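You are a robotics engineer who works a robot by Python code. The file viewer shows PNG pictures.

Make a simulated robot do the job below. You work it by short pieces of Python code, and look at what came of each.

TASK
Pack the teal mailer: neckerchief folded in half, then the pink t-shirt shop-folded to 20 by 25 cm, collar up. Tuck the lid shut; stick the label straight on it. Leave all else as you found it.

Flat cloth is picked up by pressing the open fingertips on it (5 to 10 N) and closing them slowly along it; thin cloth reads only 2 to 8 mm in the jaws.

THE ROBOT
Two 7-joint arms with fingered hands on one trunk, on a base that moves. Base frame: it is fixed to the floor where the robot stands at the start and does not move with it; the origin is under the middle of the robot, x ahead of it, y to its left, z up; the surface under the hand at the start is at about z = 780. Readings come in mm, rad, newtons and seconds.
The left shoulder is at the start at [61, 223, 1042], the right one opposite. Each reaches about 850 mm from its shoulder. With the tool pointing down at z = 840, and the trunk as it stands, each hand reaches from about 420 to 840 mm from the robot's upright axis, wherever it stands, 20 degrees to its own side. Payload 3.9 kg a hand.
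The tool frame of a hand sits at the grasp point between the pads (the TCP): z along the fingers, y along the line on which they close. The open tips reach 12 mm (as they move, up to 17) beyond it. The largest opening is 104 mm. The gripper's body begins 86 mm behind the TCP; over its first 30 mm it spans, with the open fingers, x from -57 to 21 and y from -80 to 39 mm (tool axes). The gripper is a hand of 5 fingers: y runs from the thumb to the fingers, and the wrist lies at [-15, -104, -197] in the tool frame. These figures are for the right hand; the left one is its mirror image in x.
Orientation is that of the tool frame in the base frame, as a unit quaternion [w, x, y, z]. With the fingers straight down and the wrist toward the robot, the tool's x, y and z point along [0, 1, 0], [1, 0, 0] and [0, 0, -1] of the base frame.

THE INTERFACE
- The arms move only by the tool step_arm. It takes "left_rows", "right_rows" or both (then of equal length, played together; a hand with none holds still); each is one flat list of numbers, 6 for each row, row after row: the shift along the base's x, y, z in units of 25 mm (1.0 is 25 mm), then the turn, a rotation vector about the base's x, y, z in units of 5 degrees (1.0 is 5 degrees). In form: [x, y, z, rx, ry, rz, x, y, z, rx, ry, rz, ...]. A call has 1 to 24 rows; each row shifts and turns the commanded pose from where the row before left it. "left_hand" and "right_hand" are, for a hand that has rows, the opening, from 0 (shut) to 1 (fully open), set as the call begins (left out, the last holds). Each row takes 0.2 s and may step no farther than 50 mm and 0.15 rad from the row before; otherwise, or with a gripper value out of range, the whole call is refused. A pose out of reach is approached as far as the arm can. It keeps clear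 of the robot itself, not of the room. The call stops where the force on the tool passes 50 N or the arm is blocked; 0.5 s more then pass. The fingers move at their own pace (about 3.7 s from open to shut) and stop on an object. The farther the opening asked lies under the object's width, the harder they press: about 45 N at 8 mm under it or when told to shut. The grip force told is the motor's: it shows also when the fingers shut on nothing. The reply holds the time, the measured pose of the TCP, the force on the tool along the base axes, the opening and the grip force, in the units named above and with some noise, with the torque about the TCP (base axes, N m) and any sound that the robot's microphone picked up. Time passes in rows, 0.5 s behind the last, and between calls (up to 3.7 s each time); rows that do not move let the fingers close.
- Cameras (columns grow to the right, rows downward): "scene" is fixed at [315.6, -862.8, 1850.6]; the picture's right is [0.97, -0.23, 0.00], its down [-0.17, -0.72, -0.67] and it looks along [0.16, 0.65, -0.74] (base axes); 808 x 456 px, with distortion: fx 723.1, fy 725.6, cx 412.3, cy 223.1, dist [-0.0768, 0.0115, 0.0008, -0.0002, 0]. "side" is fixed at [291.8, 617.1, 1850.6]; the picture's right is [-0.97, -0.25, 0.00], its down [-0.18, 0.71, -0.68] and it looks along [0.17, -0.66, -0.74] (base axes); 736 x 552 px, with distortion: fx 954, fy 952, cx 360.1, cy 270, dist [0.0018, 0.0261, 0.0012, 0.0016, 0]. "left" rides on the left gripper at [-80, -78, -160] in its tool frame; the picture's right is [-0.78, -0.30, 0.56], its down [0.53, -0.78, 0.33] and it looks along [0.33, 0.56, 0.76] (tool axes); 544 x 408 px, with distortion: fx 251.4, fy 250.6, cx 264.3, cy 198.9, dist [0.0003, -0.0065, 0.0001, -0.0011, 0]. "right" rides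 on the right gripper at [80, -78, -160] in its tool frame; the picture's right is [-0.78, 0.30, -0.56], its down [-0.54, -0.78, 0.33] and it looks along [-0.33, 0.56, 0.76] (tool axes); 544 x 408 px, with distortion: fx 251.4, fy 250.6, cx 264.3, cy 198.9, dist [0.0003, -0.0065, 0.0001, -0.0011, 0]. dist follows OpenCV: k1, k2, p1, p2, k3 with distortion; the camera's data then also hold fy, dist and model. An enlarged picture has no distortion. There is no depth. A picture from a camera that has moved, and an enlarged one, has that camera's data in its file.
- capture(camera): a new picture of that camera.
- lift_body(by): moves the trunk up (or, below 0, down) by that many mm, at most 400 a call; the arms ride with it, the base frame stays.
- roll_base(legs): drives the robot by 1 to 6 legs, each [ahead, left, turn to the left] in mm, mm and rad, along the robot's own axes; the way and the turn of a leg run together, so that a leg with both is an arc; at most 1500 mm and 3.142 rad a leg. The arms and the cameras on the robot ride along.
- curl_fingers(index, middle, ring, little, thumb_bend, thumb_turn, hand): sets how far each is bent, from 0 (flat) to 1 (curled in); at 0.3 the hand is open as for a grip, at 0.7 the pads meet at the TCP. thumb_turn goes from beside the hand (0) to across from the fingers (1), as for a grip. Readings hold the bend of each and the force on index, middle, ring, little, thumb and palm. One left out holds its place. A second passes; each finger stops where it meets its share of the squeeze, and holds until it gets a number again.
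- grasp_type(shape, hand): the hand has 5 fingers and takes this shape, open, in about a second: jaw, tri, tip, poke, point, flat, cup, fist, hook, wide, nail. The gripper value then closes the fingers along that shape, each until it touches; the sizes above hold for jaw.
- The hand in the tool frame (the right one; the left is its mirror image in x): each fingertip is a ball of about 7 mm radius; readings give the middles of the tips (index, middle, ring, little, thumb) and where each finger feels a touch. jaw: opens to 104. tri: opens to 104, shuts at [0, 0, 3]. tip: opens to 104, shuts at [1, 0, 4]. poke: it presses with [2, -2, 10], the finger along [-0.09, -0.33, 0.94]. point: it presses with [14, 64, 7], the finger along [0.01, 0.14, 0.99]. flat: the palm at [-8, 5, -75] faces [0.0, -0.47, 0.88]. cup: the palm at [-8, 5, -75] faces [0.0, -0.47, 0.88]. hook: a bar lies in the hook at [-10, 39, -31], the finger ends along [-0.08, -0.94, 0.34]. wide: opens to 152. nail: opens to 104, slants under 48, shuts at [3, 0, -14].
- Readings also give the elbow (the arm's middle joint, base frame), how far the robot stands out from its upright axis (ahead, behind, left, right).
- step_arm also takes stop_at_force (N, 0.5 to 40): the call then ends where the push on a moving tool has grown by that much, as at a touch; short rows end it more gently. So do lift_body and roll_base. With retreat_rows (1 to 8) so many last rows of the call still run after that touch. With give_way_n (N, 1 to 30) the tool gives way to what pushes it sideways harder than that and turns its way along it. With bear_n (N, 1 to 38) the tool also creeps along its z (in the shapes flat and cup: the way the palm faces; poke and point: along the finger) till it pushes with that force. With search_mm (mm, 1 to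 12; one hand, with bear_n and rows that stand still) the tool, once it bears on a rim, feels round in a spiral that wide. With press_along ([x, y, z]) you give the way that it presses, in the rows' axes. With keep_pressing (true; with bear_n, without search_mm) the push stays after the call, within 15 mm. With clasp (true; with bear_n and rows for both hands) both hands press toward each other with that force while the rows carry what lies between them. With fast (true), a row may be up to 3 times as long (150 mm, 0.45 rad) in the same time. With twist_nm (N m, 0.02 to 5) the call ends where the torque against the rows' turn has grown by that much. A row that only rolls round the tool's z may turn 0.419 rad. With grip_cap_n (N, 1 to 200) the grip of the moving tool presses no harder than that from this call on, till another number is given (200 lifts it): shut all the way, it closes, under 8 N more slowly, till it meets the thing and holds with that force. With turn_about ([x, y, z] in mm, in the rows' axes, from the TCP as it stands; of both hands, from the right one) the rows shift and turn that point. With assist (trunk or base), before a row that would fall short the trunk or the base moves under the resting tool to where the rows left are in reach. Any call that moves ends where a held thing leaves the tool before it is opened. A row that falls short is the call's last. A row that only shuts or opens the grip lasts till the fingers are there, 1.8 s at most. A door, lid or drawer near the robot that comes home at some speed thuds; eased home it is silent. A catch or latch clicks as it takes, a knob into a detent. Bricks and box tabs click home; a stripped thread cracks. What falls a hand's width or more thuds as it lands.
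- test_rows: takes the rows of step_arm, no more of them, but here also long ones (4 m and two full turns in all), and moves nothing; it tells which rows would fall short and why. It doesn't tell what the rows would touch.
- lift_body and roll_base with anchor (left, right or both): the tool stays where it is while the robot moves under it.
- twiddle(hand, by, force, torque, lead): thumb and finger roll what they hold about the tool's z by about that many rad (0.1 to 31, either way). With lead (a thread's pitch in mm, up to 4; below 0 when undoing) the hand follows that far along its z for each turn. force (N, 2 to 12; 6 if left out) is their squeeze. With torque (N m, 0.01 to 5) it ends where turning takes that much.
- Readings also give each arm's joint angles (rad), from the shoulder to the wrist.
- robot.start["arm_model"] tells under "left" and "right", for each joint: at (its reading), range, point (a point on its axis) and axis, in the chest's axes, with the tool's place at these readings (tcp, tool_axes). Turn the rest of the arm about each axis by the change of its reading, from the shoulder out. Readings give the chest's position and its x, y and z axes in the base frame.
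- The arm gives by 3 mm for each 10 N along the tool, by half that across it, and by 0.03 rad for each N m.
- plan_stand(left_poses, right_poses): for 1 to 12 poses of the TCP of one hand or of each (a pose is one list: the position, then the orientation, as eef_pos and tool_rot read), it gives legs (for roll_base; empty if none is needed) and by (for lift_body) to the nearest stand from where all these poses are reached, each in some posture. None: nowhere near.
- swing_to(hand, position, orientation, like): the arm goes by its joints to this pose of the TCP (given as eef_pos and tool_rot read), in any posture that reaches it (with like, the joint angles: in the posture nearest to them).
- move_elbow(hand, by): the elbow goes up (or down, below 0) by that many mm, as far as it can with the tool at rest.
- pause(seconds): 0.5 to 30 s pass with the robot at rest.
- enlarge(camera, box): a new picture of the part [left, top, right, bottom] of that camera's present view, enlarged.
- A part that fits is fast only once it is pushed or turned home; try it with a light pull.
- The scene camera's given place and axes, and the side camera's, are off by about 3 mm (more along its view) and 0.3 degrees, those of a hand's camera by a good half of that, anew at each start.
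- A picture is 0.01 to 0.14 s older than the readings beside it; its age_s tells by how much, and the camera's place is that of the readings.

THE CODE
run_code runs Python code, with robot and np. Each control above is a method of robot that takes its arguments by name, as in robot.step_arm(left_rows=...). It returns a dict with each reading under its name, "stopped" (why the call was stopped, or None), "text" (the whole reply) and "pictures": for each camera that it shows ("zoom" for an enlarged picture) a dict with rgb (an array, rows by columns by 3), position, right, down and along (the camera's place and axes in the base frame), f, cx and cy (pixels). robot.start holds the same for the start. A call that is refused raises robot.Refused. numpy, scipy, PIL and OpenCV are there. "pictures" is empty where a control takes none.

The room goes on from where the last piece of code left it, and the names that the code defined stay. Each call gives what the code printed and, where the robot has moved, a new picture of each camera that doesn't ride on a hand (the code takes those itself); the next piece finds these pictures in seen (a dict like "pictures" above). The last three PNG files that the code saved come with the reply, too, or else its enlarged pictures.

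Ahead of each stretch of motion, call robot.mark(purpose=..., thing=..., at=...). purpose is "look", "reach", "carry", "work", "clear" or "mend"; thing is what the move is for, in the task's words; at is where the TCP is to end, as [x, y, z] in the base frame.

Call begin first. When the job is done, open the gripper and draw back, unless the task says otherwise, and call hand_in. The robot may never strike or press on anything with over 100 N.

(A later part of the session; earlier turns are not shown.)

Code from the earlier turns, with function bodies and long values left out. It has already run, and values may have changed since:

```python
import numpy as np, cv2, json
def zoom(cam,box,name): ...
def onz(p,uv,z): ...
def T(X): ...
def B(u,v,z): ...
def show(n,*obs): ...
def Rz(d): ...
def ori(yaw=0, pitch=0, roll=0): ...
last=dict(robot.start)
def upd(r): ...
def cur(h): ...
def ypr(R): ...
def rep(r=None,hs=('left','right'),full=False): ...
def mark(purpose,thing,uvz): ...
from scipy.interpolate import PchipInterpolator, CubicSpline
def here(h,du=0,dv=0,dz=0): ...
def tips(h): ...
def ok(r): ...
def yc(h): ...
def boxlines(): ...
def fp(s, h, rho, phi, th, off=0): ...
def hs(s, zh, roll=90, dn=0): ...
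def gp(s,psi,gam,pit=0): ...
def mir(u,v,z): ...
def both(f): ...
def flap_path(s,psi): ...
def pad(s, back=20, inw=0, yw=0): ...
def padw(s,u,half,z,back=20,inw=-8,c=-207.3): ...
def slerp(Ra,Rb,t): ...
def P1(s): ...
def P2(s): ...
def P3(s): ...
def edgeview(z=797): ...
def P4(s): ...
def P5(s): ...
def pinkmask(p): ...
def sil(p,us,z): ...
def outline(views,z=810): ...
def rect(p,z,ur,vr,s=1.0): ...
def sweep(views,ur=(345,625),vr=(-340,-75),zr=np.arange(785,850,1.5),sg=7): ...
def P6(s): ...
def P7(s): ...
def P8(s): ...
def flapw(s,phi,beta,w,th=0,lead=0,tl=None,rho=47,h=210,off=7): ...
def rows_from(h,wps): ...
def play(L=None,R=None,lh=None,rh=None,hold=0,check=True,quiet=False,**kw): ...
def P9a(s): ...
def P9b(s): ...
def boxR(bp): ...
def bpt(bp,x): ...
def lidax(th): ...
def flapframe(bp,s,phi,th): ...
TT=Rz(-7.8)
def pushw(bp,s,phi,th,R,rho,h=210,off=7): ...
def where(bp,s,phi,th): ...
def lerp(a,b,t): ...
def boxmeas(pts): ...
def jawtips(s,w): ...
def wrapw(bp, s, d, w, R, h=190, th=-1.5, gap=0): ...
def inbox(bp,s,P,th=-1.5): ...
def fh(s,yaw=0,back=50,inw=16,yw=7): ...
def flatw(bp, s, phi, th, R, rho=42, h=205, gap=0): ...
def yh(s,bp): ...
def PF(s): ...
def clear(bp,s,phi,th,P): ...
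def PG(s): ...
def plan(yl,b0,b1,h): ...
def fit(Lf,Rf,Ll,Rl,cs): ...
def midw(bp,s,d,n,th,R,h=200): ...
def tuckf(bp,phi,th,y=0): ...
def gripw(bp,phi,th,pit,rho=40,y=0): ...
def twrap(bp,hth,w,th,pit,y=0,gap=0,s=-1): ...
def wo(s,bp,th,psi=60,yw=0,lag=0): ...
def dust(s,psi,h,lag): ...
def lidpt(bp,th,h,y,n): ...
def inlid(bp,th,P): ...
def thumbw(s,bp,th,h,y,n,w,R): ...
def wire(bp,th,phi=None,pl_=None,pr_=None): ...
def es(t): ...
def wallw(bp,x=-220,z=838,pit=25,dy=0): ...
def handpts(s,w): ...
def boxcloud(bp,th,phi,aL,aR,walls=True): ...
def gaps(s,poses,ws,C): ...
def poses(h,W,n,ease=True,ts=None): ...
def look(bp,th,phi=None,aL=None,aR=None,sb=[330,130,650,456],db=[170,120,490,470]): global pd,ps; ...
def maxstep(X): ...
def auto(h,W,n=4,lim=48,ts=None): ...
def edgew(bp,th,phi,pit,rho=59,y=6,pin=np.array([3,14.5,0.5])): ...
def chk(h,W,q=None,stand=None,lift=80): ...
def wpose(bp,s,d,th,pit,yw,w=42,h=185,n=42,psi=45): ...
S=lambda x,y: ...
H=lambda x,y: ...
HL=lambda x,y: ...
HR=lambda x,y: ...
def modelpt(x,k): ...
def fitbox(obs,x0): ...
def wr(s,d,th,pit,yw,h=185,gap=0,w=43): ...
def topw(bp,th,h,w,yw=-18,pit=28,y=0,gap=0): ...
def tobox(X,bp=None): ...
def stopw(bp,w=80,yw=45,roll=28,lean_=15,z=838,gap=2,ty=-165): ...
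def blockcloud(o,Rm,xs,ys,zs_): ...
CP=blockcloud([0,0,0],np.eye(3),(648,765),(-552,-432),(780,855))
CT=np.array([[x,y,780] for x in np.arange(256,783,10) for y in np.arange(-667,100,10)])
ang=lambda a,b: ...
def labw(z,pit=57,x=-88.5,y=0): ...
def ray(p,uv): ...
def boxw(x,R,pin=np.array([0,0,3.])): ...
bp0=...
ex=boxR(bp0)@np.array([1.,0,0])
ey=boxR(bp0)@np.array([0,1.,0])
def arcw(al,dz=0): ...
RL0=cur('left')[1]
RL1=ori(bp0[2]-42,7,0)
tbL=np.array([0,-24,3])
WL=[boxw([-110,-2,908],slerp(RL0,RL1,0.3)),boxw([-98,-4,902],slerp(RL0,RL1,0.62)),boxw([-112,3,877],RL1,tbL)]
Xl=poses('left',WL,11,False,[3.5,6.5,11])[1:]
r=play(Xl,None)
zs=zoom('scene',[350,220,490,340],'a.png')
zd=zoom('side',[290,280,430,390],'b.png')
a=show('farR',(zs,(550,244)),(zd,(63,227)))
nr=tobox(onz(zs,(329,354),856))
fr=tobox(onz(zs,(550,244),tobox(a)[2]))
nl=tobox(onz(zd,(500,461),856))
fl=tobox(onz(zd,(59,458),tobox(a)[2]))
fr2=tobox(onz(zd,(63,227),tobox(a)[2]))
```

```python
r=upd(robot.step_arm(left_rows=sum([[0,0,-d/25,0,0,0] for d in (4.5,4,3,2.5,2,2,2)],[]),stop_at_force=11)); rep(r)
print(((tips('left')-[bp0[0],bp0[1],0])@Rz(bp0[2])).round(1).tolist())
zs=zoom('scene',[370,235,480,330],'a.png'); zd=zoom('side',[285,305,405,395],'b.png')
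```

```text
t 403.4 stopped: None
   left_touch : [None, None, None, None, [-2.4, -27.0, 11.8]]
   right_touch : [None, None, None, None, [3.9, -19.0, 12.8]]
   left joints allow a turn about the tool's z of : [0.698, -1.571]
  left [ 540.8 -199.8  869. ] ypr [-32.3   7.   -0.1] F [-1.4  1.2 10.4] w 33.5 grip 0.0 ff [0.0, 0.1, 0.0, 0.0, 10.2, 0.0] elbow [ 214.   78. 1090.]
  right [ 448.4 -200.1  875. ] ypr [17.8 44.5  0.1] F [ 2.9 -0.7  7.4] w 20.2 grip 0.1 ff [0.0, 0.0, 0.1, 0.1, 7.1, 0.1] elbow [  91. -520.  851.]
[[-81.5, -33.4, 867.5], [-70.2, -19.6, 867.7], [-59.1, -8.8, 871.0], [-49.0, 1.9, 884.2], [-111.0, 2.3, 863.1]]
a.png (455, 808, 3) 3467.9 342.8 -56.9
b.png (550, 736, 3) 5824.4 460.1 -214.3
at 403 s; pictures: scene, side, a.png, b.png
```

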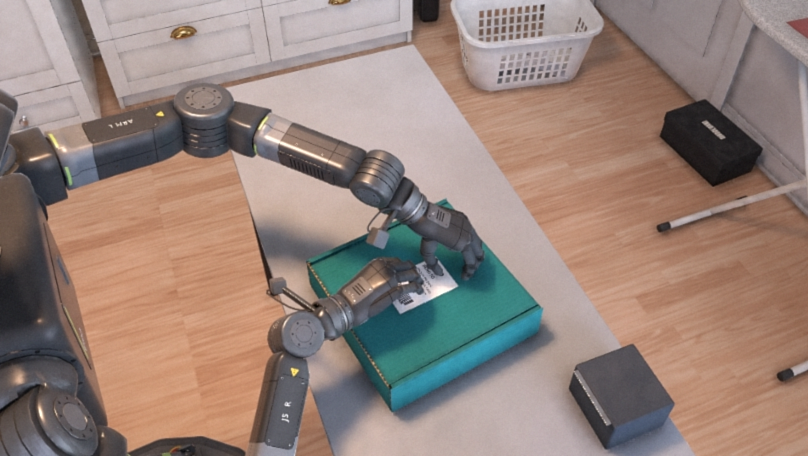

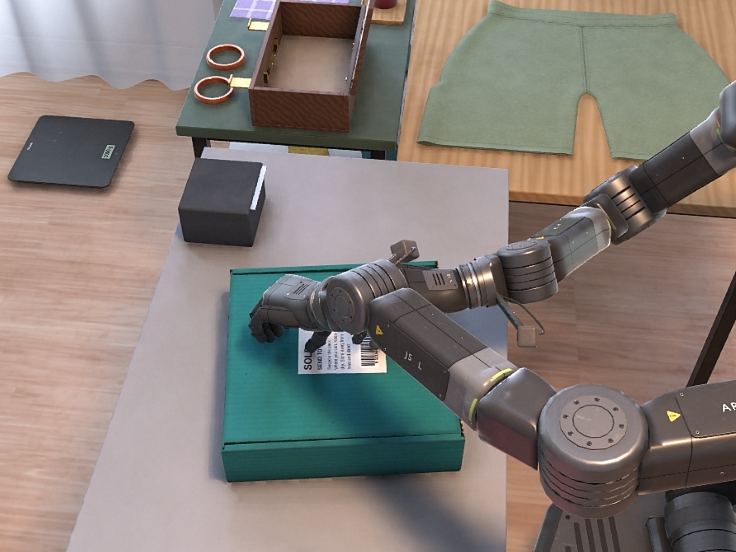

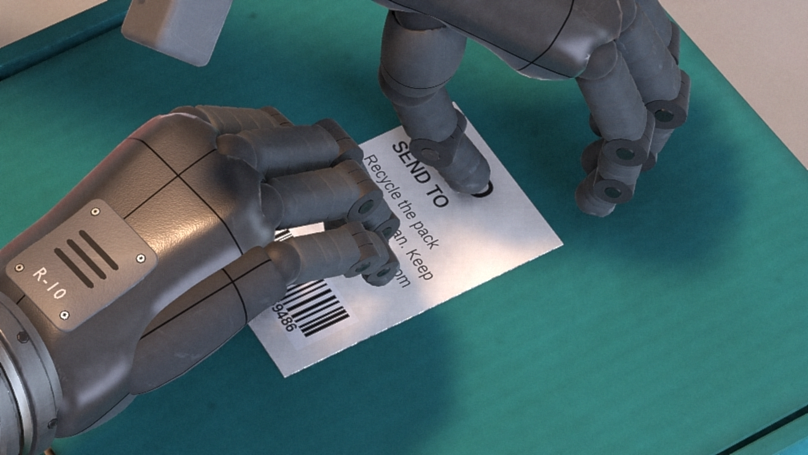

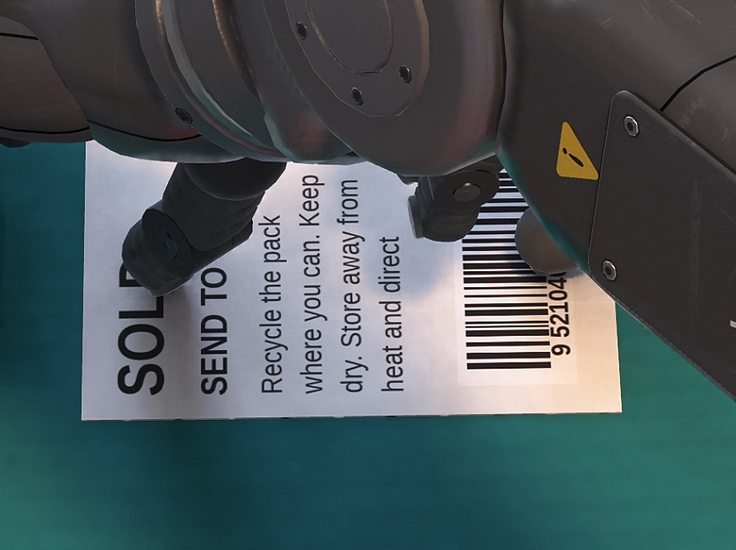

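```python
WL=[boxw([-114,3,877],RL1,tbL),boxw([-138,5,876],RL1,tbL)]
Xl=poses('left',WL,4,False,[2,4])[1:]
pr_,Rr_=cur('right'); PR_,rR=handpts(-1,19); PR_=np.array([T(pr_+Rr_@x) for x in PR_]); PL_,rL=handpts(1,32)
hh=[int((np.linalg.norm((np.array(x[0])+PL_@(TT@x[1]).T)[:,None]-PR_[None],axis=2)-rL[:,None]-rR[None]).min()) for x in Xl+[boxw([-138,5,863],RL1,tbL)]]; print(hh)
if min(hh)>=5:
    mark('work','label: smooth it down',boxw([-138,5,863],RL1,tbL)[0])
    r=play(Xl,None); rep(None,['right'])
    zs=zoom('scene',[370,235,480,330],'a.png'); zd=zoom('side',[285,305,405,395],'b.png'); zl=zoom('left',[200,130,480,380],'c.png')
```

```text
[28, 30, 22, 7, 2]
at 403 s; pictures: none, as the robot has not moved
```

```python
q0=here('right'); RS=ori(bp0[2]+12,44,0)
WR=[(tuple(np.array(q0[0])+[0,0,18]),q0[1]),(tuple(bpt(bp0,[-255,-14,896])),q0[1]),(tuple(bpt(bp0,[-318,-27,882])),RS),(tuple(bpt(bp0,[-329,-31,852])),RS),(tuple(bpt(bp0,[-323,-31,833])),RS)]
Xr=poses('right',WR,13,False,[2.2,5.5,8.5,10.7,13])[1:]
CB=blockcloud([bp0[0],bp0[1],0],Rz(bp0[2]),(-294,2),(-149,149),(780,858))
print(maxstep(Xr),gaps(-1,Xr,[18]*13,np.vstack([CB,CT])))
mark('reach','teal mailer (steady its front)',Xr[-1][0])
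r=play(None,Xr); rep(None,['left'])
zs=zoom('scene',[370,235,480,330],'a.png'); zd=zoom('side',[285,305,405,395],'b.png'); zr=zoom('right',[150,110,330,260],'c.png')
```

```text
(np.float64(28.22428032740602), np.float64(1.3264799125564612)) [(6, 16), (13, 16), (15, 16), (16, 16), (16, 16), (16, 16), (13, 16), (24, 16), (20, 4), (11, 4), (9, 8), (7, 8), (3, 8)]
t 407.2 stopped: None
   left_touch : [None, None, None, None, [-2.4, -27.1, 12.4]]
   right_touch : [None, [-13.1, 35.3, -0.9], None, None, None]
   right joints allow a turn about the tool's z of : [0.873, -2.094]
  right [ 318.4 -257.   829. ] ypr [21.7 43.6  0.2] F [-2.7 -0.2  0.8] w 19.1 grip 0.1 ff [0.1, 2.3, 0.0, 0.0, 0.1, 0.1] elbow [ -24. -606.  851.]
  left [ 541.3 -200.1  869.3] ypr [-32.3   7.    0. ] F [ 1.4  1.1 10.1] w 33.5 grip 0.1 ff [0.0, 0.0, 0.0, 0.1, 9.7, 0.0] elbow [ 214.   78. 1090.]
a.png (455, 808, 3) 3467.9 342.8 -56.9
b.png (550, 736, 3) 5824.4 460.1 -214.3
c.png (410, 544, 3) 683.8 337.7 242.7
at 407 s; pictures: scene, side, a.png, b.png, c.png
```

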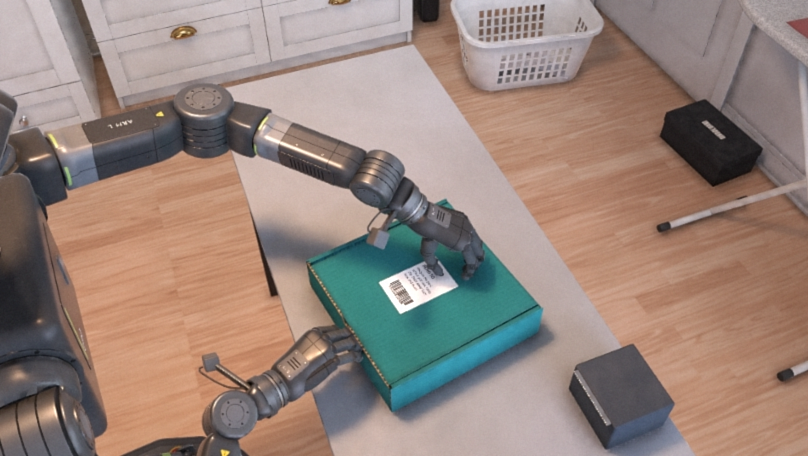

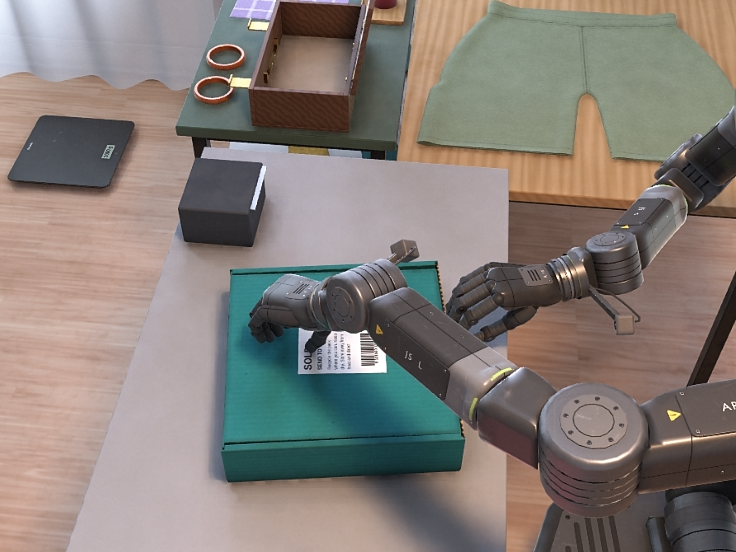

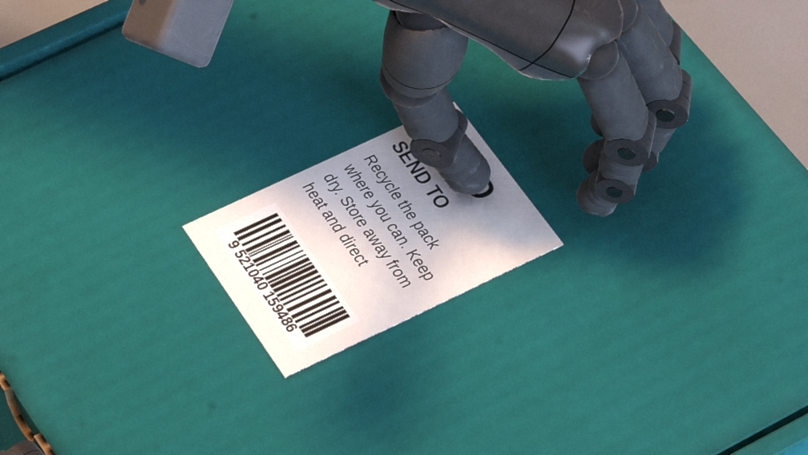

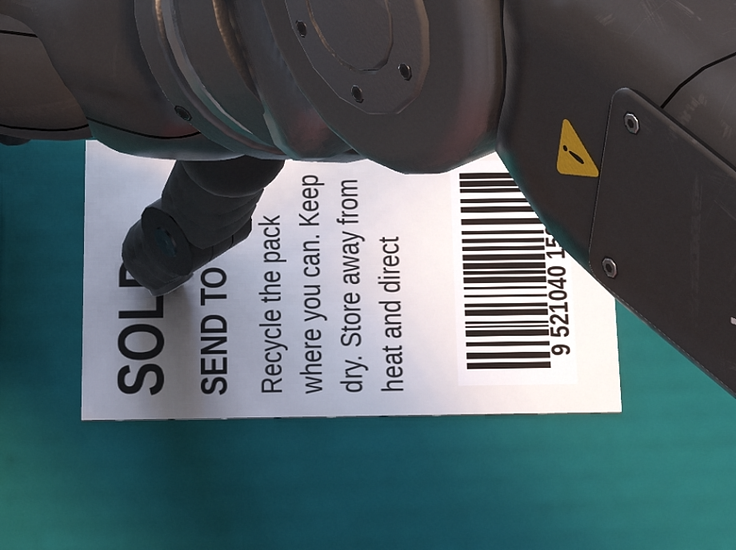

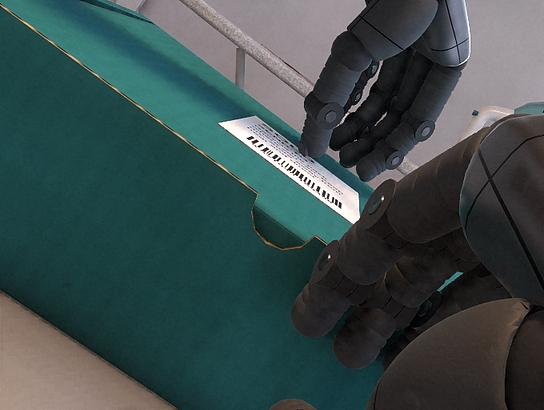

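```python
dB=TT.T@(-ex)
def stroke(ds,slope=-0.018): return sum([list((dB*d+np.array([0,0,slope*d]))/25)+[0,0,0] for d in ds],[])
mark('work','label: smooth it down',boxw([-200,3,861],RL1,tbL)[0])
r=upd(robot.step_arm(left_rows=stroke([4,5.5,5.5]))); rep(r)
print(((tips('left')-[bp0[0],bp0[1],0])@Rz(bp0[2])).round(1).tolist())
zs=zoom('scene',[370,235,480,330],'a.png'); zd=zoom('side',[285,305,405,395],'b.png')
```

```text
t 408.3 stopped: None
   left_touch : [None, None, None, None, [-4.0, -26.0, 11.4]]
   right_touch : [None, [-13.8, 36.0, -1.0], None, None, None]
   left joints allow a turn about the tool's z of : [0.873, -1.745]
  left [ 527.6 -202.9  869.3] ypr [-32.3   7.1   0.1] F [ 2.5  0.9 10.7] w 31.7 grip 0.1 ff [0.0, 0.1, 0.0, 0.0, 9.1, 0.0] elbow [ 211.   87. 1091.]
  right [ 318.3 -257.4  828.7] ypr [21.6 43.7  0.1] F [-3.2 -1.   0.6] w 19.4 grip 0.1 ff [0.0, 3.4, 0.0, 0.1, 0.0, 0.0] elbow [ -24. -606.  851.]
[[-94.9, -34.1, 867.8], [-83.6, -20.3, 868.1], [-72.6, -9.5, 871.4], [-62.6, 1.2, 884.6], [-124.3, 1.4, 863.1]]
a.png (455, 808, 3) 3467.9 342.8 -56.9
b.png (550, 736, 3) 5824.4 460.1 -214.3
at 408 s; pictures: scene, side, a.png, b.png
```

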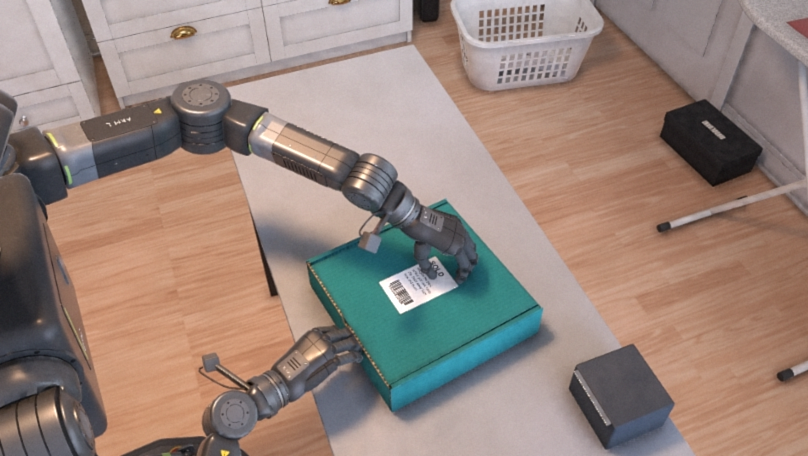

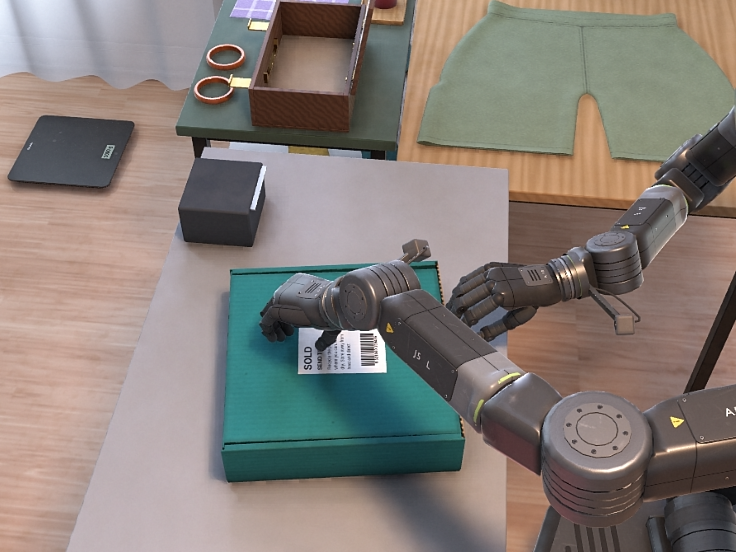

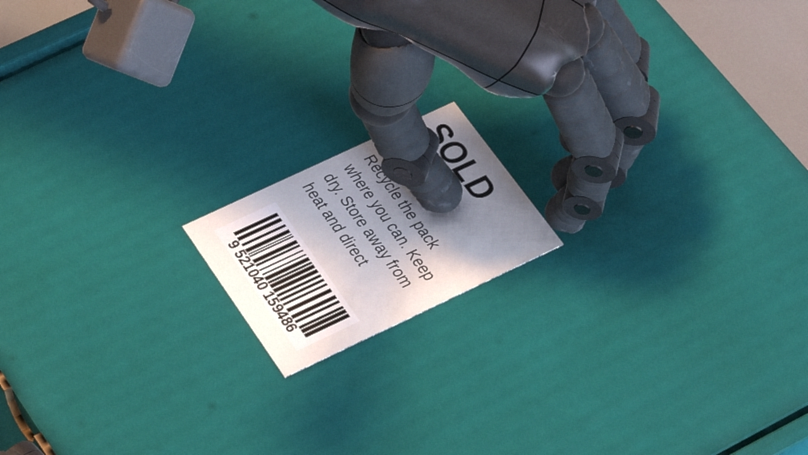

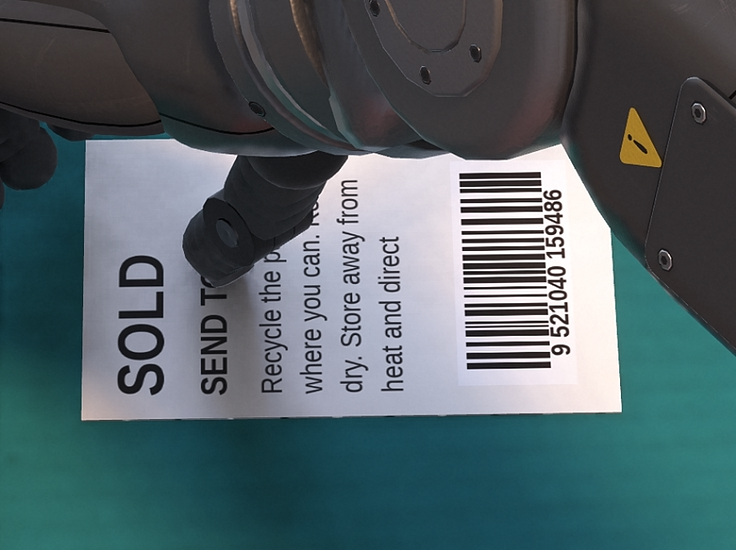

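```python
way=np.array([[-124.3,1.4],[-160,2],[-193,4],[-199,16],[-192,29],[-150,29],[-109,28],[-101,17],[-101,-13],[-109,-24],[-150,-23],[-199,-22]])
sl=np.r_[0,np.cumsum(np.linalg.norm(np.diff(way,axis=0),axis=1))]; N=24
s_=np.linspace(0,1,N+1); s_=s_-0.3*np.sin(2*np.pi*s_)/(2*np.pi)
XY=PchipInterpolator(sl,way)(s_*sl[-1]); rows=[]
for d in np.diff(XY,axis=0):
    v=TT.T@(ex*d[0]+ey*d[1]+np.array([0,0,0.018*d[0]])); rows+=list(v/25)+[0,0,0]
t=robot.test_rows(left_rows=rows); print(t['text'][:80],sl[-1])
pl_,Rl_=cur('left'); PL_,rL=handpts(1,32); PL_=np.array([T(pl_+Rl_@x) for x in PL_]); pr_,Rr_=cur('right'); PR_,rR=handpts(-1,19); PR_=np.array([T(pr_+Rr_@x) for x in PR_])
hh=min((np.linalg.norm((PL_+ex*(q[0]-way[0,0])+ey*(q[1]-way[0,1]))[:,None]-PR_[None],axis=2)-rL[:,None]-rR[None]).min() for q in XY); print(hh)
if ok(t) and hh>15:
    r=upd(robot.step_arm(left_rows=rows)); rep(r)
    print(((tips('left')-[bp0[0],bp0[1],0])@Rz(bp0[2])).round(1).tolist())
    zs=zoom('scene',[370,235,480,330],'a.png'); zd=zoom('side',[285,305,405,395],'b.png')
```

```text
every row is in reach
left fingertips at the last pose, as now bent (base frame) 327.1843537501545
89.87327874252279
t 413.6 stopped: None
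   left_touch : [None, None, None, None, [-1.3, -27.8, 11.7]]
   left joints allow a turn about the tool's z of : [1.571, -2.094]
  left [ 457.7 -238.7  866.2] ypr [-32.3   7.1   0.1] F [2.8 0.  9.8] w 34.9 grip 0.1 ff [0.0, 0.0, 0.1, 0.0, 8.2, 0.0] elbow [ 209.  102. 1101.]
  right [ 319.2 -256.9  828.1] ypr [21.7 43.6  0.1] F [-0.1  0.  -0.2] w 19.1 grip 0.0 ff [0.0, 0.0, 0.1, 0.0, 0.0, 0.0] elbow [ -24. -606.  850.]
[[-169.9, -57.6, 864.7], [-158.6, -43.8, 865.0], [-147.6, -33.0, 868.3], [-137.6, -22.3, 881.5], [-200.7, -19.8, 860.0]]
a.png (455, 808, 3) 3467.9 342.8 -56.9
b.png (550, 736, 3) 5824.4 460.1 -214.3
at 414 s; pictures: scene, side, a.png, b.png
```

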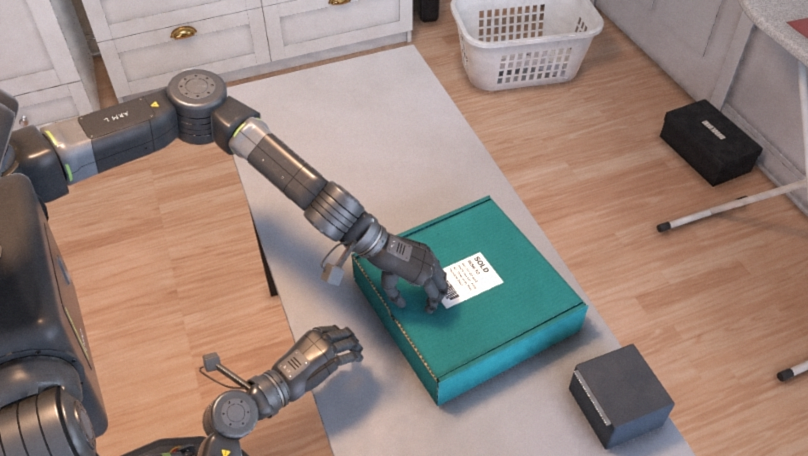

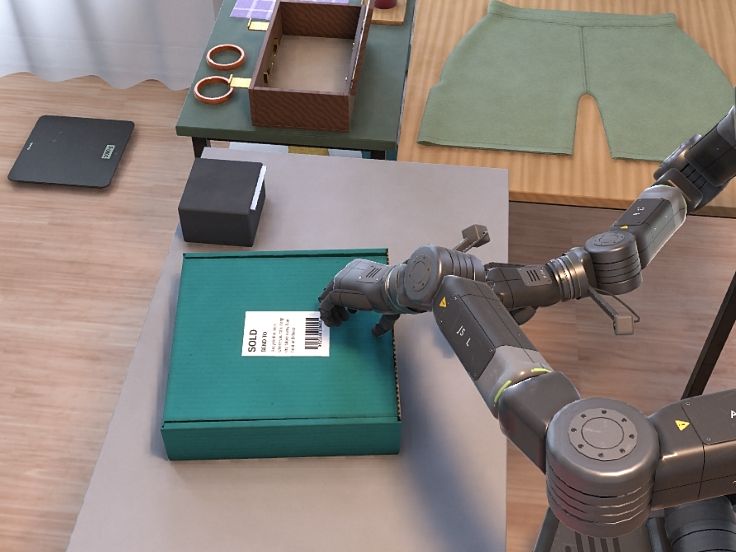

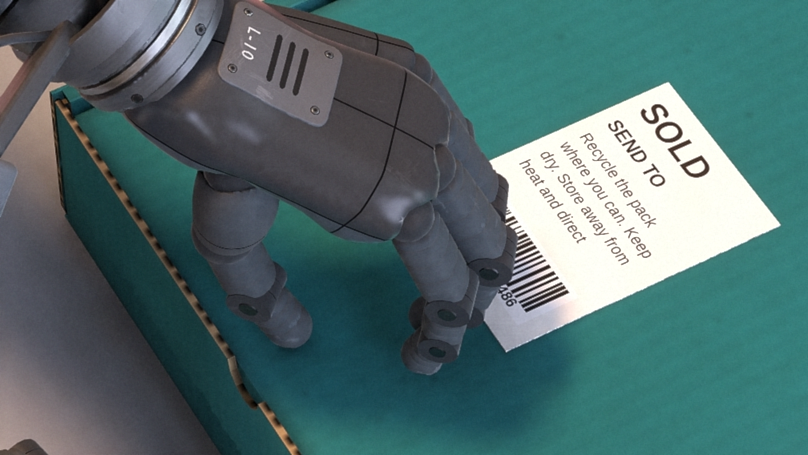

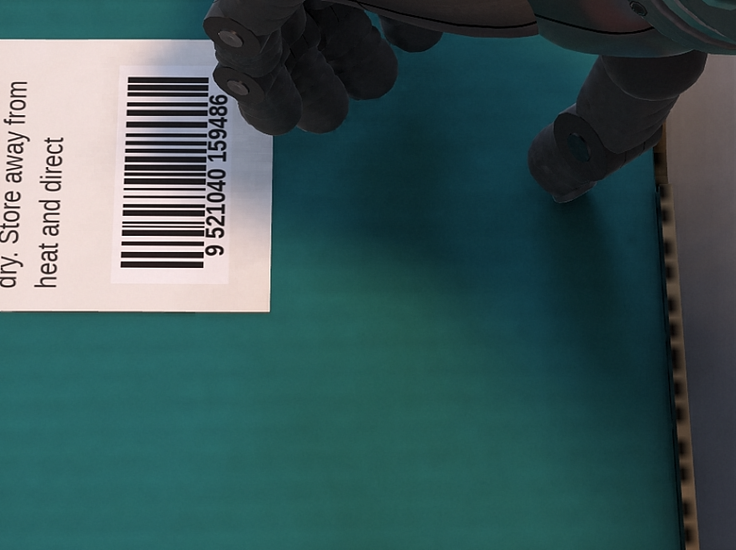

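```python
ps=zoom('scene',[335,180,605,420],'a.png'); pd=zoom('side',[145,225,420,480],'b.png')
```

```text
a.png (455, 808, 3) 1362.7 293.6 81.5
b.png (550, 736, 3) 2055.7 535.4 97.2
at 414 s; pictures: a.png, b.png
```

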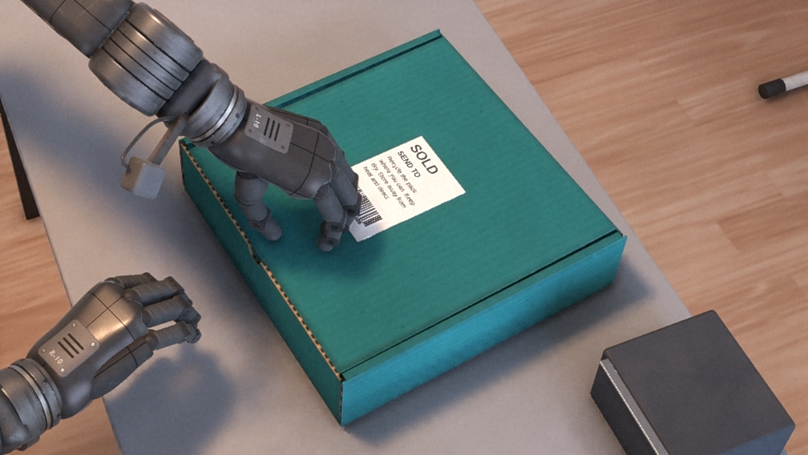

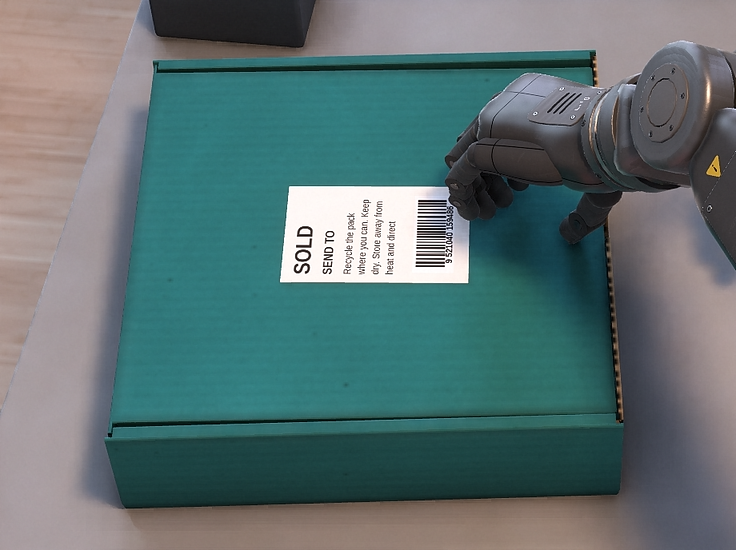

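```python
bp0,_=fitbox([(ps,'RLt',(439,30)),(ps,'RRt',(627,237)),(ps,'FRt',(343,381)),(ps,'FLt',(179,141)),(pd,'RRt',(154,62)),(pd,'RLt',(104,437)),(pd,'FLt',(624,425)),(pd,'FRt',(596,51))],[710,-185,8,90])
print('centre',bpt(bp0,[-146,0,0]))
fl,fr,nl=[tobox(onz(pd,uv,857)) for uv in ((280,282),(289,186),(468,283))]; print(fl,fr,nl,'left edge',ang(fl,nl),'far edge',ang(fl,fr)-90)
print(((tips('left')-[bp0[0],bp0[1],0])@Rz(bp0[2])).round(1).tolist())
```

```text
bp [ 709.2 -193.9    8.3] th,aL,aR [90.] res [ 1.6 -0.9  0.4 -0.3 -0.2  2.   1.2 -1.2 -0.3 -1.2  0.7  2.4  0.3  0.2  0.9 -0.5]
centre [ 564.73882285 -215.03867679    0.        ]
[-91.6  38.  857. ] [-93.3 -38.3 857. ] [-205.6   42.4  857. ] left edge -2.2103189243539036 far edge -1.2763658246356755
[[-241.5, -28.3, 864.7], [-230.6, -14.3, 865.0], [-219.9, -3.2, 868.3], [-210.1, 7.8, 881.5], [-273.2, 8.7, 860.0]]
at 414 s; pictures: none, as the robot has not moved
```

```python
ex=boxR(bp0)@np.array([1.,0,0]); ey=boxR(bp0)@np.array([0,1.,0])
p0=here('left'); P0=np.array(p0[0]); Rk=p0[1]
P1=P0+ex*-1+ey*-8+[0,0,13]; P2=P0+ex*-5+ey*-34+[0,0,12]; P3=P0+ex*-7+ey*-36+[0,0,2.0]; P4=P3+np.array([-95,8,0])
dense=poses('left',[(tuple(P),Rk) for P in (P1,P2,P3,P4)],170,False,[2,4,6,17])
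Xl=[dense[i] for i in (10,20,30,40,50,60,68,78,90,103,116,129,141,152,161,167,170)]
q0=here('right'); RE=ori(20,30,0)
WR=[((308,-285,885),slerp(q0[1],RE,0.2)),((325,-400,950),slerp(q0[1],RE,0.7)),((345,-480,975),RE)]
Xr=poses('right',WR,13,True,[3.5,8.5,13])[1:]; Xr+=[Xr[-1]]*4
PL_,rL=handpts(1,33); PR_,rR=handpts(-1,90)
print(maxstep(Xl),maxstep(Xr),[int((np.linalg.norm((np.array(x[0])+PR_@(TT@x[1]).T)[:,None]-(np.array(y[0])+PL_@(TT@y[1]).T)[None],axis=2)-rR[:,None]-rL[None]).min()) for x,y in zip(Xr,Xl)])
t=robot.test_rows(left_rows=rows_from('left',Xl),right_rows=rows_from('right',Xr)); print(t['text'][:120])
if ok(t):
    mark('mend','teal mailer (draw it back to its place)',tuple(P4))
    r=play(Xl,Xr,rh=1.0,check=False)
    ps=zoom('scene',[280,180,570,430],'a.png'); pd=zoom('side',[200,230,500,495],'b.png')
```

```text
(np.float64(14.103191128251757), np.float64(0.0)) (np.float64(47.85070532395522), np.float64(2.178205961627661)) [56, 54, 49, 45, 27, 8, 36, 70, 98, 121, 140, 150, 156, 152, 148, 146, 146]
right hand would fall short: row 6, 7, 8, 9 (row 6: joint 4 at its end (1 is at the shoulder); short by 28.0 mm and 0.01
at 414 s; pictures: scene, side
```

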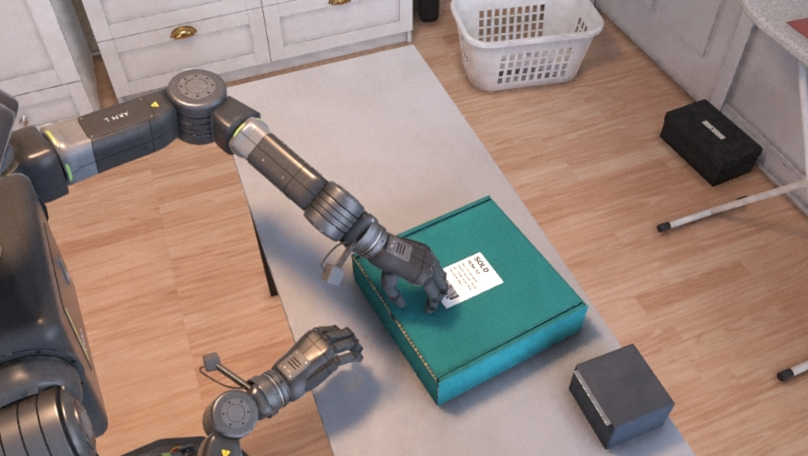

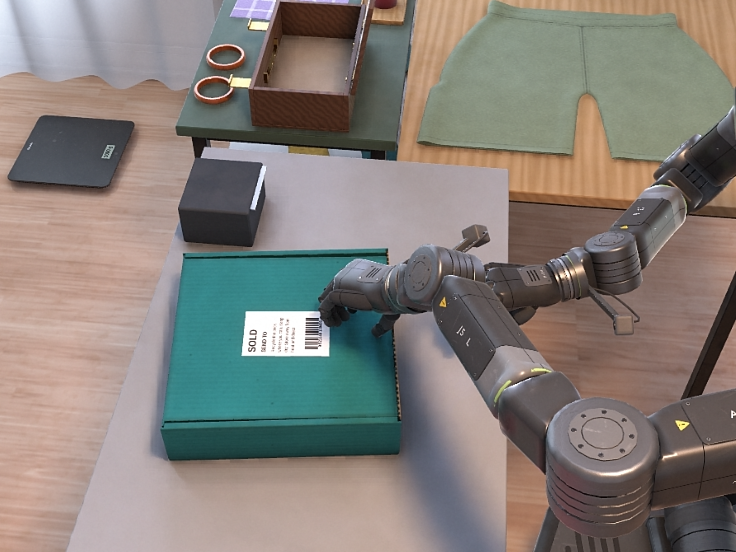

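```python
import inspect
print(bp0)
for p,R in Xl: print(np.round(p,1), np.round(ypr(R),1))
zoom('scene',[280,180,570,430],'a.png'); zoom('side',[200,230,500,495],'b.png')
```

```text
(np.float64(709.1993654355354), np.float64(-193.892716548477), np.float64(8.327744450112679))
[ 457.8 -241.2  875.2] [-32.3   7.1   0.1]
[ 457.9 -246.8  879.2] [-32.3   7.1   0.1]
[ 457.9 -260.9  878.9] [-32.3   7.1   0.1]
[ 457.7 -273.1  878.2] [-32.3   7.1   0.1]
[ 457.1 -274.6  873. ] [-32.3   7.1   0.1]
[ 456.  -275.4  868.2] [-32.3   7.1   0.1]
[ 454.6 -275.8  868.2] [-32.3   7.1   0.1]
[ 451.5 -276.1  868.2] [-32.3   7.1   0.1]
[ 445.9 -276.1  868.2] [-32.3   7.1   0.1]
[ 437.6 -275.7  868.2] [-32.3   7.1   0.1]
[ 427.  -275.   868.2] [-32.3   7.1   0.1]
[ 414.3 -273.8  868.2] [-32.3   7.1   0.1]
[ 400.7 -272.4  868.2] [-32.3   7.1   0.1]
[ 386.8 -270.7  868.2] [-32.3   7.1   0.1]
[ 374.3 -269.1  868.2] [-32.3   7.1   0.1]
[ 365.6 -268.   868.2] [-32.3   7.1   0.1]
[ 361.  -267.4  868.2] [-32.3   7.1   0.1]
a.png (455, 808, 3) 1310.4 380.5 78.1
b.png (550, 736, 3) 1978.3 389.1 83.1
at 414 s; pictures: a.png, b.png
```

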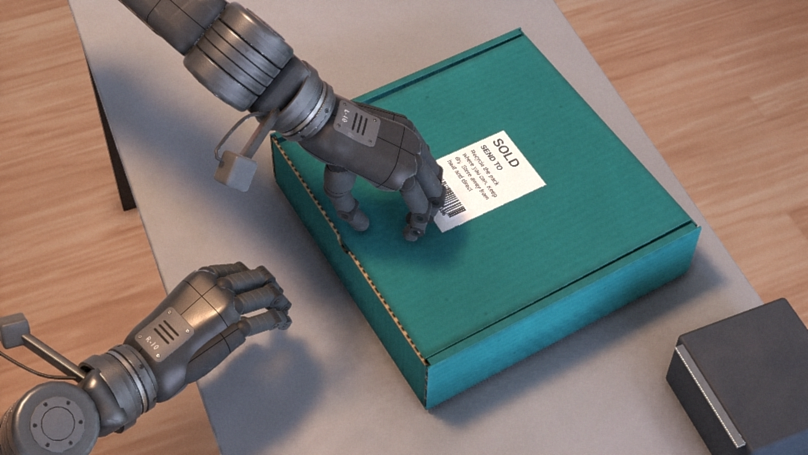

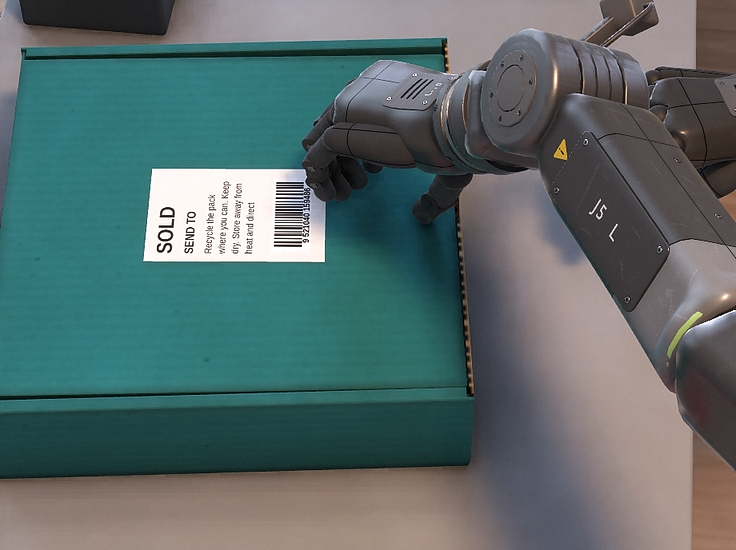

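```python
def handgap(Xa,Xb,wa,wb):
    out=[]
    for (p,R),(q,S),a,b in zip(Xa,Xb,wa,wb):
        P,r=handpts('left',a); Q,s=handpts('right',b)
        P=np.array(p)+P@(TT@R).T; Q=np.array(q)+Q@(TT@S).T
        d=np.linalg.norm(P[:,None]-Q[None],axis=2)-np.array(r).reshape(-1,1)-np.array(s).reshape(1,-1)
        out.append(int(d.min()))
    return out
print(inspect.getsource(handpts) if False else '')
cands={
'A':[((322,-330,842),ori(22,44,0)),((345,-440,885),ori(20,42,0)),((400,-520,960),ori(15,40,0))],
'B':[((325,-340,850),ori(22,44,0)),((360,-460,900),ori(12,40,0)),((420,-520,980),ori(10,35,0))],
}
for k,W in cands.items():
    Xr=poses('right',W,12)+[W[-1]]*5
    print(k,maxstep('right',Xr) if True else '')
    t=robot.test_rows(left_rows=rows_from('left',Xl),right_rows=rows_from('right',Xr)); print(t['text'][:500])
    try: print(handgap(Xl,Xr,[33]*17,[min(104,19+6*i) for i in range(17)]))
    except Exception as e: print('err',e)
    for p,R in Xr[:12]: print(np.round(p),end=' ')
    print()
```

```text
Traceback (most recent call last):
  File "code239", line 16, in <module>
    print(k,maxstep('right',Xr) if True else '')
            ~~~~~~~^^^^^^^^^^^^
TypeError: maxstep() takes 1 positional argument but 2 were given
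at 414 s; pictures: none, as the robot has not moved
```

```python
for k,W in cands.items():
    Xr=poses('right',W,12)+[W[-1]]*5
    rr=rows_from('right',Xr)
    print(k,maxstep(rr))
    t=robot.test_rows(left_rows=rows_from('left',Xl),right_rows=rr); print(t['text'][:500])
    try: print(handgap(Xl,Xr,[33]*17,[min(104,19+6*i) for i in range(17)]))
    except Exception as e: print('err',e)
    for p,R in Xr[:12]: print(np.round(p),end=' ')
    print()
print(tips('left') if True else '')
```

```text
Traceback (most recent call last):
  File "code240", line 4, in <module>
    print(k,maxstep(rr))
            ~~~~~~~^^^^
  File "code159", line 2, in maxstep
    return max(np.linalg.norm(np.array(a[0])-np.array(b[0])) for a,b in zip(X,X[1:])),max(np.degrees(Rot.from_matrix(a[1]@b[1].T).magnitude()) for a,b in zip(X,X[1:]))
           ~~~^^^^^^^^^^^^^^^^^^^^^^^^^^^^^^^^^^^^^^^^^^^^^^^^^^^^^^^^^^^^^^^^^^^^^^^
  File "code159", line 2, in <genexpr>
    return max(np.linalg.norm(np.array(a[0])-np.array(b[0])) for a,b in zip(X,X[1:])),max(np.degrees(Rot.from_matrix(a[1]@b[1].T).magnitude()) for a,b in zip(X,X[1:]))
                                       ~^^^
TypeError: 'float' object is not subscriptable
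at 414 s; pictures: none, as the robot has not moved
```

```python
for k,W in cands.items():
    Xr=poses('right',W,12)+[W[-1]]*5
    rr=rows_from('right',Xr)
    print(k,maxstep(Xr))
    t=robot.test_rows(left_rows=rows_from('left',Xl),right_rows=rr); print(t['text'][:500])
    try: print(handgap(Xl,Xr,[33]*17,[min(104,19+6*i) for i in range(17)]))
    except Exception as e: print('err',e)
    for p,R in Xr[:12]: print(np.round(p),end=' ')
    print()
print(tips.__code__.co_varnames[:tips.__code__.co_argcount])
print([tobox(x) for x in last['left_fingertips']] if np.ndim(last['left_fingertips'])==2 else last['left_fingertips'])
```

```text
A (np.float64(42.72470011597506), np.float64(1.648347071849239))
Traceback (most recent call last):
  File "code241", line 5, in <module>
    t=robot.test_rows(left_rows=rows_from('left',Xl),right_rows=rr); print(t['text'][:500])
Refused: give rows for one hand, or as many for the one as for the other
at 414 s; pictures: none, as the robot has not moved
```

```python
print(len(Xl),len(poses('right',cands['A'],12)),len(rows_from('left',Xl))//6)
for k,W in cands.items():
    Xr=poses('right',W,12); Xr=Xr+[Xr[-1]]*(len(Xl)-len(Xr))
    rr=rows_from('right',Xr); rl=rows_from('left',Xl)
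    print(k,maxstep(Xr),len(rr)//6,len(rl)//6)
    t=robot.test_rows(left_rows=rl,right_rows=rr); print(t['text'][:500])
    try: print(handgap(Xl,Xr,[33]*17,[min(104,19+6*i) for i in range(17)]))
    except Exception as e: print('err',e)
    for p,R in Xr[:12]: print(np.round(p),end=' ')
    print()
print([tobox(x) for x in last['left_fingertips']] if np.ndim(last['left_fingertips'])==2 else last['left_fingertips'])
```

```text
17 13 17
A (np.float64(42.72470011597506), np.float64(1.648347071849239)) 17 17
every row is in reach
left fingertips at the last pose, as now bent (base frame): [[412.0, -231.0, 861.0], [419.0, -215.0, 861.0], [426.0, -201.0, 864.0], [432.0, -187.0, 877.0], [371.0, -204.0, 856.0]]
right fingertips at the last pose, as now bent (base frame): [[478.0, -449.0, 968.0], [484.0, -465.0, 968.0], [489.0, -481.0, 971.0], [488.0, -497.0, 981.0], [456.0, -465.0, 947.0]]
err can't multiply sequence by non-int of type 'float'
[ 319. -257.  828.] [ 319. -268.  830.] [ 319. -284.  832.] [ 320. -306.  836.] [ 322. -335.  843.] [ 327. -371.  854.] [ 336. -410.  870.] [ 347. -444.  888.] [ 360. -471.  907.] [ 374. -492.  926.] [ 385. -505.  941.] [ 394. -514.  952.] 
B (np.float64(46.407434749186486), np.float64(3.5373388295235997)) 17 17
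every row is in reach
left fingertips at the last pose, as now bent (base frame): [[412.0, -231.0, 861.0], [419.0, -215.0, 861.0], [426.0, -201.0, 864.0], [432.0, -187.0, 877.0], [371.0, -204.0, 856.0]]
right fingertips at the last pose, as now bent (base frame): [[499.0, -448.0, 986.0], [504.0, -464.0, 986.0], [507.0, -479.0, 990.0], [506.0, -496.0, 1001.0], [474.0, -462.0, 968.0]]
err can't multiply sequence by non-int of type 'float'
[ 319. -257.  828.] [ 319. -269.  831.] [ 320. -285.  834.] [ 321. -308.  840.] [ 325. -338.  850.] [ 332. -377.  862.] [ 342. -419.  878.] [ 357. -455.  896.] [ 373. -480.  918.] [ 390. -498.  939.] [ 403. -509.  957.] [ 412. -516.  970.] 
[array([-673.4,  318.8,    4.4]), array([-656.6,  313.1,    4. ]), array([-641.3,  310.2,    0.9]), array([-626.7,  307.8,  -12.2]), array([-679.7,  270.3,    3.1])]
at 414 s; pictures: scene, side
```

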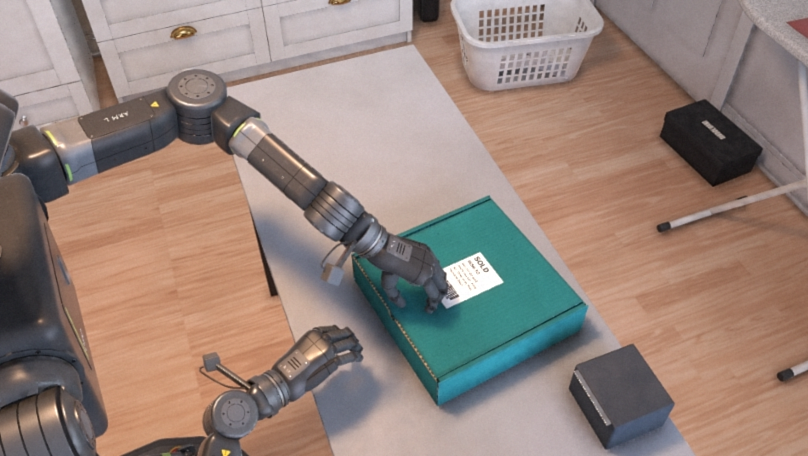

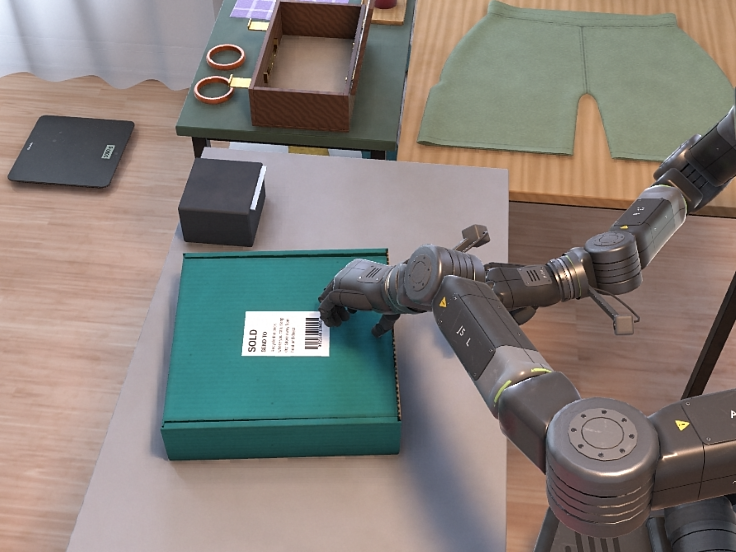

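```python
for s in (1,-1):
    P,r=handpts(s,33); print(s,P.shape,np.shape(r)); print(P[np.argsort(-np.abs(P[:,0]))[:2]].round())
print(np.round([tobox(cur('left')[0]+cur('left')[1]@np.array(x)) for x in last['left_fingertips']]))
```

```text
1 (33, 3) (33,)
[[ -80.  -78. -160.]
 [  42.   24.  -13.]]
-1 (33, 3) (33,)
[[  80.  -78. -160.]
 [ -42.   24.  -13.]]
[[-242.  -28.  865.]
 [-231.  -14.  865.]
 [-220.   -3.  868.]
 [-210.    8.  882.]
 [-273.    9.  860.]]
at 414 s; pictures: none, as the robot has not moved
```

```python
def handgap(Xa,Xb,wa,wb):
    out=[]
    for (p,R),(q,S),a,b in zip(Xa,Xb,wa,wb):
        P,r=handpts(1,a); Q,s=handpts(-1,b)
        P=np.array(p)+P@(TT@R).T; Q=np.array(q)+Q@(TT@S).T
        d=np.linalg.norm(P[:,None]-Q[None],axis=2)-r[:,None]-s[None]
        out.append(int(d.min()))
    return out
W=cands['B']
Xr=poses('right',W,12); Xr=Xr+[Xr[-1]]*(len(Xl)-len(Xr))
ws=[min(104,19+6*i) for i in range(17)]
print(handgap(Xl,Xr,[33]*17,ws))
# gap right hand to the moving box
out=[]
for i,((q,S),w) in enumerate(zip(Xr,ws)):
    sh=np.array(Xl[i][0])-np.array(Xl[6][0]) if i>6 else np.zeros(3)
    bp=(bp0[0]+sh[0],bp0[1]+sh[1],bp0[2])
    Q,s=handpts(-1,w); Q=np.array(q)+Q@(TT@S).T
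    Qb=(Q-np.array([bp[0],bp[1],0]))@Rz(bp[2])
    lo=np.array([-294,-170,780]);hi=np.array([0,170,860])
    d=np.linalg.norm(np.maximum(0,np.maximum(lo-Qb,Qb-hi)),axis=1)-s
    out.append(int(d.min()))
print(out)
print(gaps(-1,Xr,ws,CP)); print(gaps(-1,Xr,ws,CT))
# left tips on the way, in box frame
for p,R in Xl[:9]:
    print(np.round([tobox(B(*p)+R@np.array(x)) for x in (last['left_fingertips'][0],last['left_fingertips'][4])]).tolist())
```

```text
[90, 90, 86, 83, 86, 92, 111, 133, 143, 139, 138, 140, 143, 144, 145, 147, 148]
[73, 73, 73, 72, 72, 72, 72, 78, 96, 121, 131, 138, 146, 146, 147, 149, 150]
[(330, 12), (323, 12), (316, 12), (305, 12), (294, 12), (279, 8), (267, 8), (255, 8), (244, 8), (235, 4), (230, 4), (228, 4), (227, 4), (226, 4), (226, 4), (226, 4), (226, 4)]
[(27, 16), (27, 16), (29, 16), (32, 16), (39, 16), (50, 16), (64, 16), (82, 16), (102, 16), (122, 16), (139, 16), (151, 16), (159, 16), (158, 16), (156, 16), (156, 16), (156, 16)]
[[-242.0, -31.0, 874.0], [-274.0, 6.0, 869.0]]
[[-243.0, -36.0, 878.0], [-274.0, 1.0, 873.0]]
[[-245.0, -50.0, 877.0], [-276.0, -13.0, 873.0]]
[[-247.0, -62.0, 877.0], [-278.0, -25.0, 872.0]]
[[-247.0, -64.0, 872.0], [-279.0, -27.0, 867.0]]
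[[-249.0, -64.0, 867.0], [-280.0, -27.0, 862.0]]
[[-250.0, -64.0, 867.0], [-282.0, -28.0, 862.0]]
[[-253.0, -64.0, 867.0], [-285.0, -27.0, 862.0]]
[[-259.0, -64.0, 867.0], [-290.0, -27.0, 862.0]]
at 414 s; pictures: none, as the robot has not moved
```

```python
mark('mend','teal mailer',tuple(Xl[-1][0]))
r=play(Xl,Xr,rh=1.0)
print(r['text'][-300:] if r else None)
```

```text
t 418.2 stopped: None
   left_touch : [None, None, None, None, [-4.0, -27.7, 11.0]]
   left joints allow a turn about the tool's z of : [0.524, -2.443]
   right joints allow a turn about the tool's z of : [1.396, -5.411]
  left [ 362.4 -268.   866.2] ypr [-32.2   7.2  -0.1] F [ 3.6 -1.2  7.2] w 33.1 grip 0.0 ff [0.0, 0.0, 0.0, 0.1, 8.1, 0.1] elbow [ 205.  109. 1095.]
  right [ 419.9 -520.2  980.5] ypr [10.2 35.2 -0.1] F [ 0.1 -0.  -0.4] w 101.9 grip 0.0 ff [0.0, 0.0, 0.1, 0.0, 0.1, 0.0] elbow [  -5. -763. 1107.]
about the tool's z of: [1.396, -5.411]
trunk travel left (down, up): [-249.0, 142.0]
robot x, y, heading: [-81.0, -235.8, 0.238]
stands out: [560.0, 390.0, 350.0, 620.0]
chest position: [-87.4, -238.9, 1134.1]
chest axes: [[0.969, 0.2354, -0.0745], [-0.2359, 0.9718, 0.002], [0.0729, 0.0157, 0.9972]]
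at 418 s; pictures: scene, side
```

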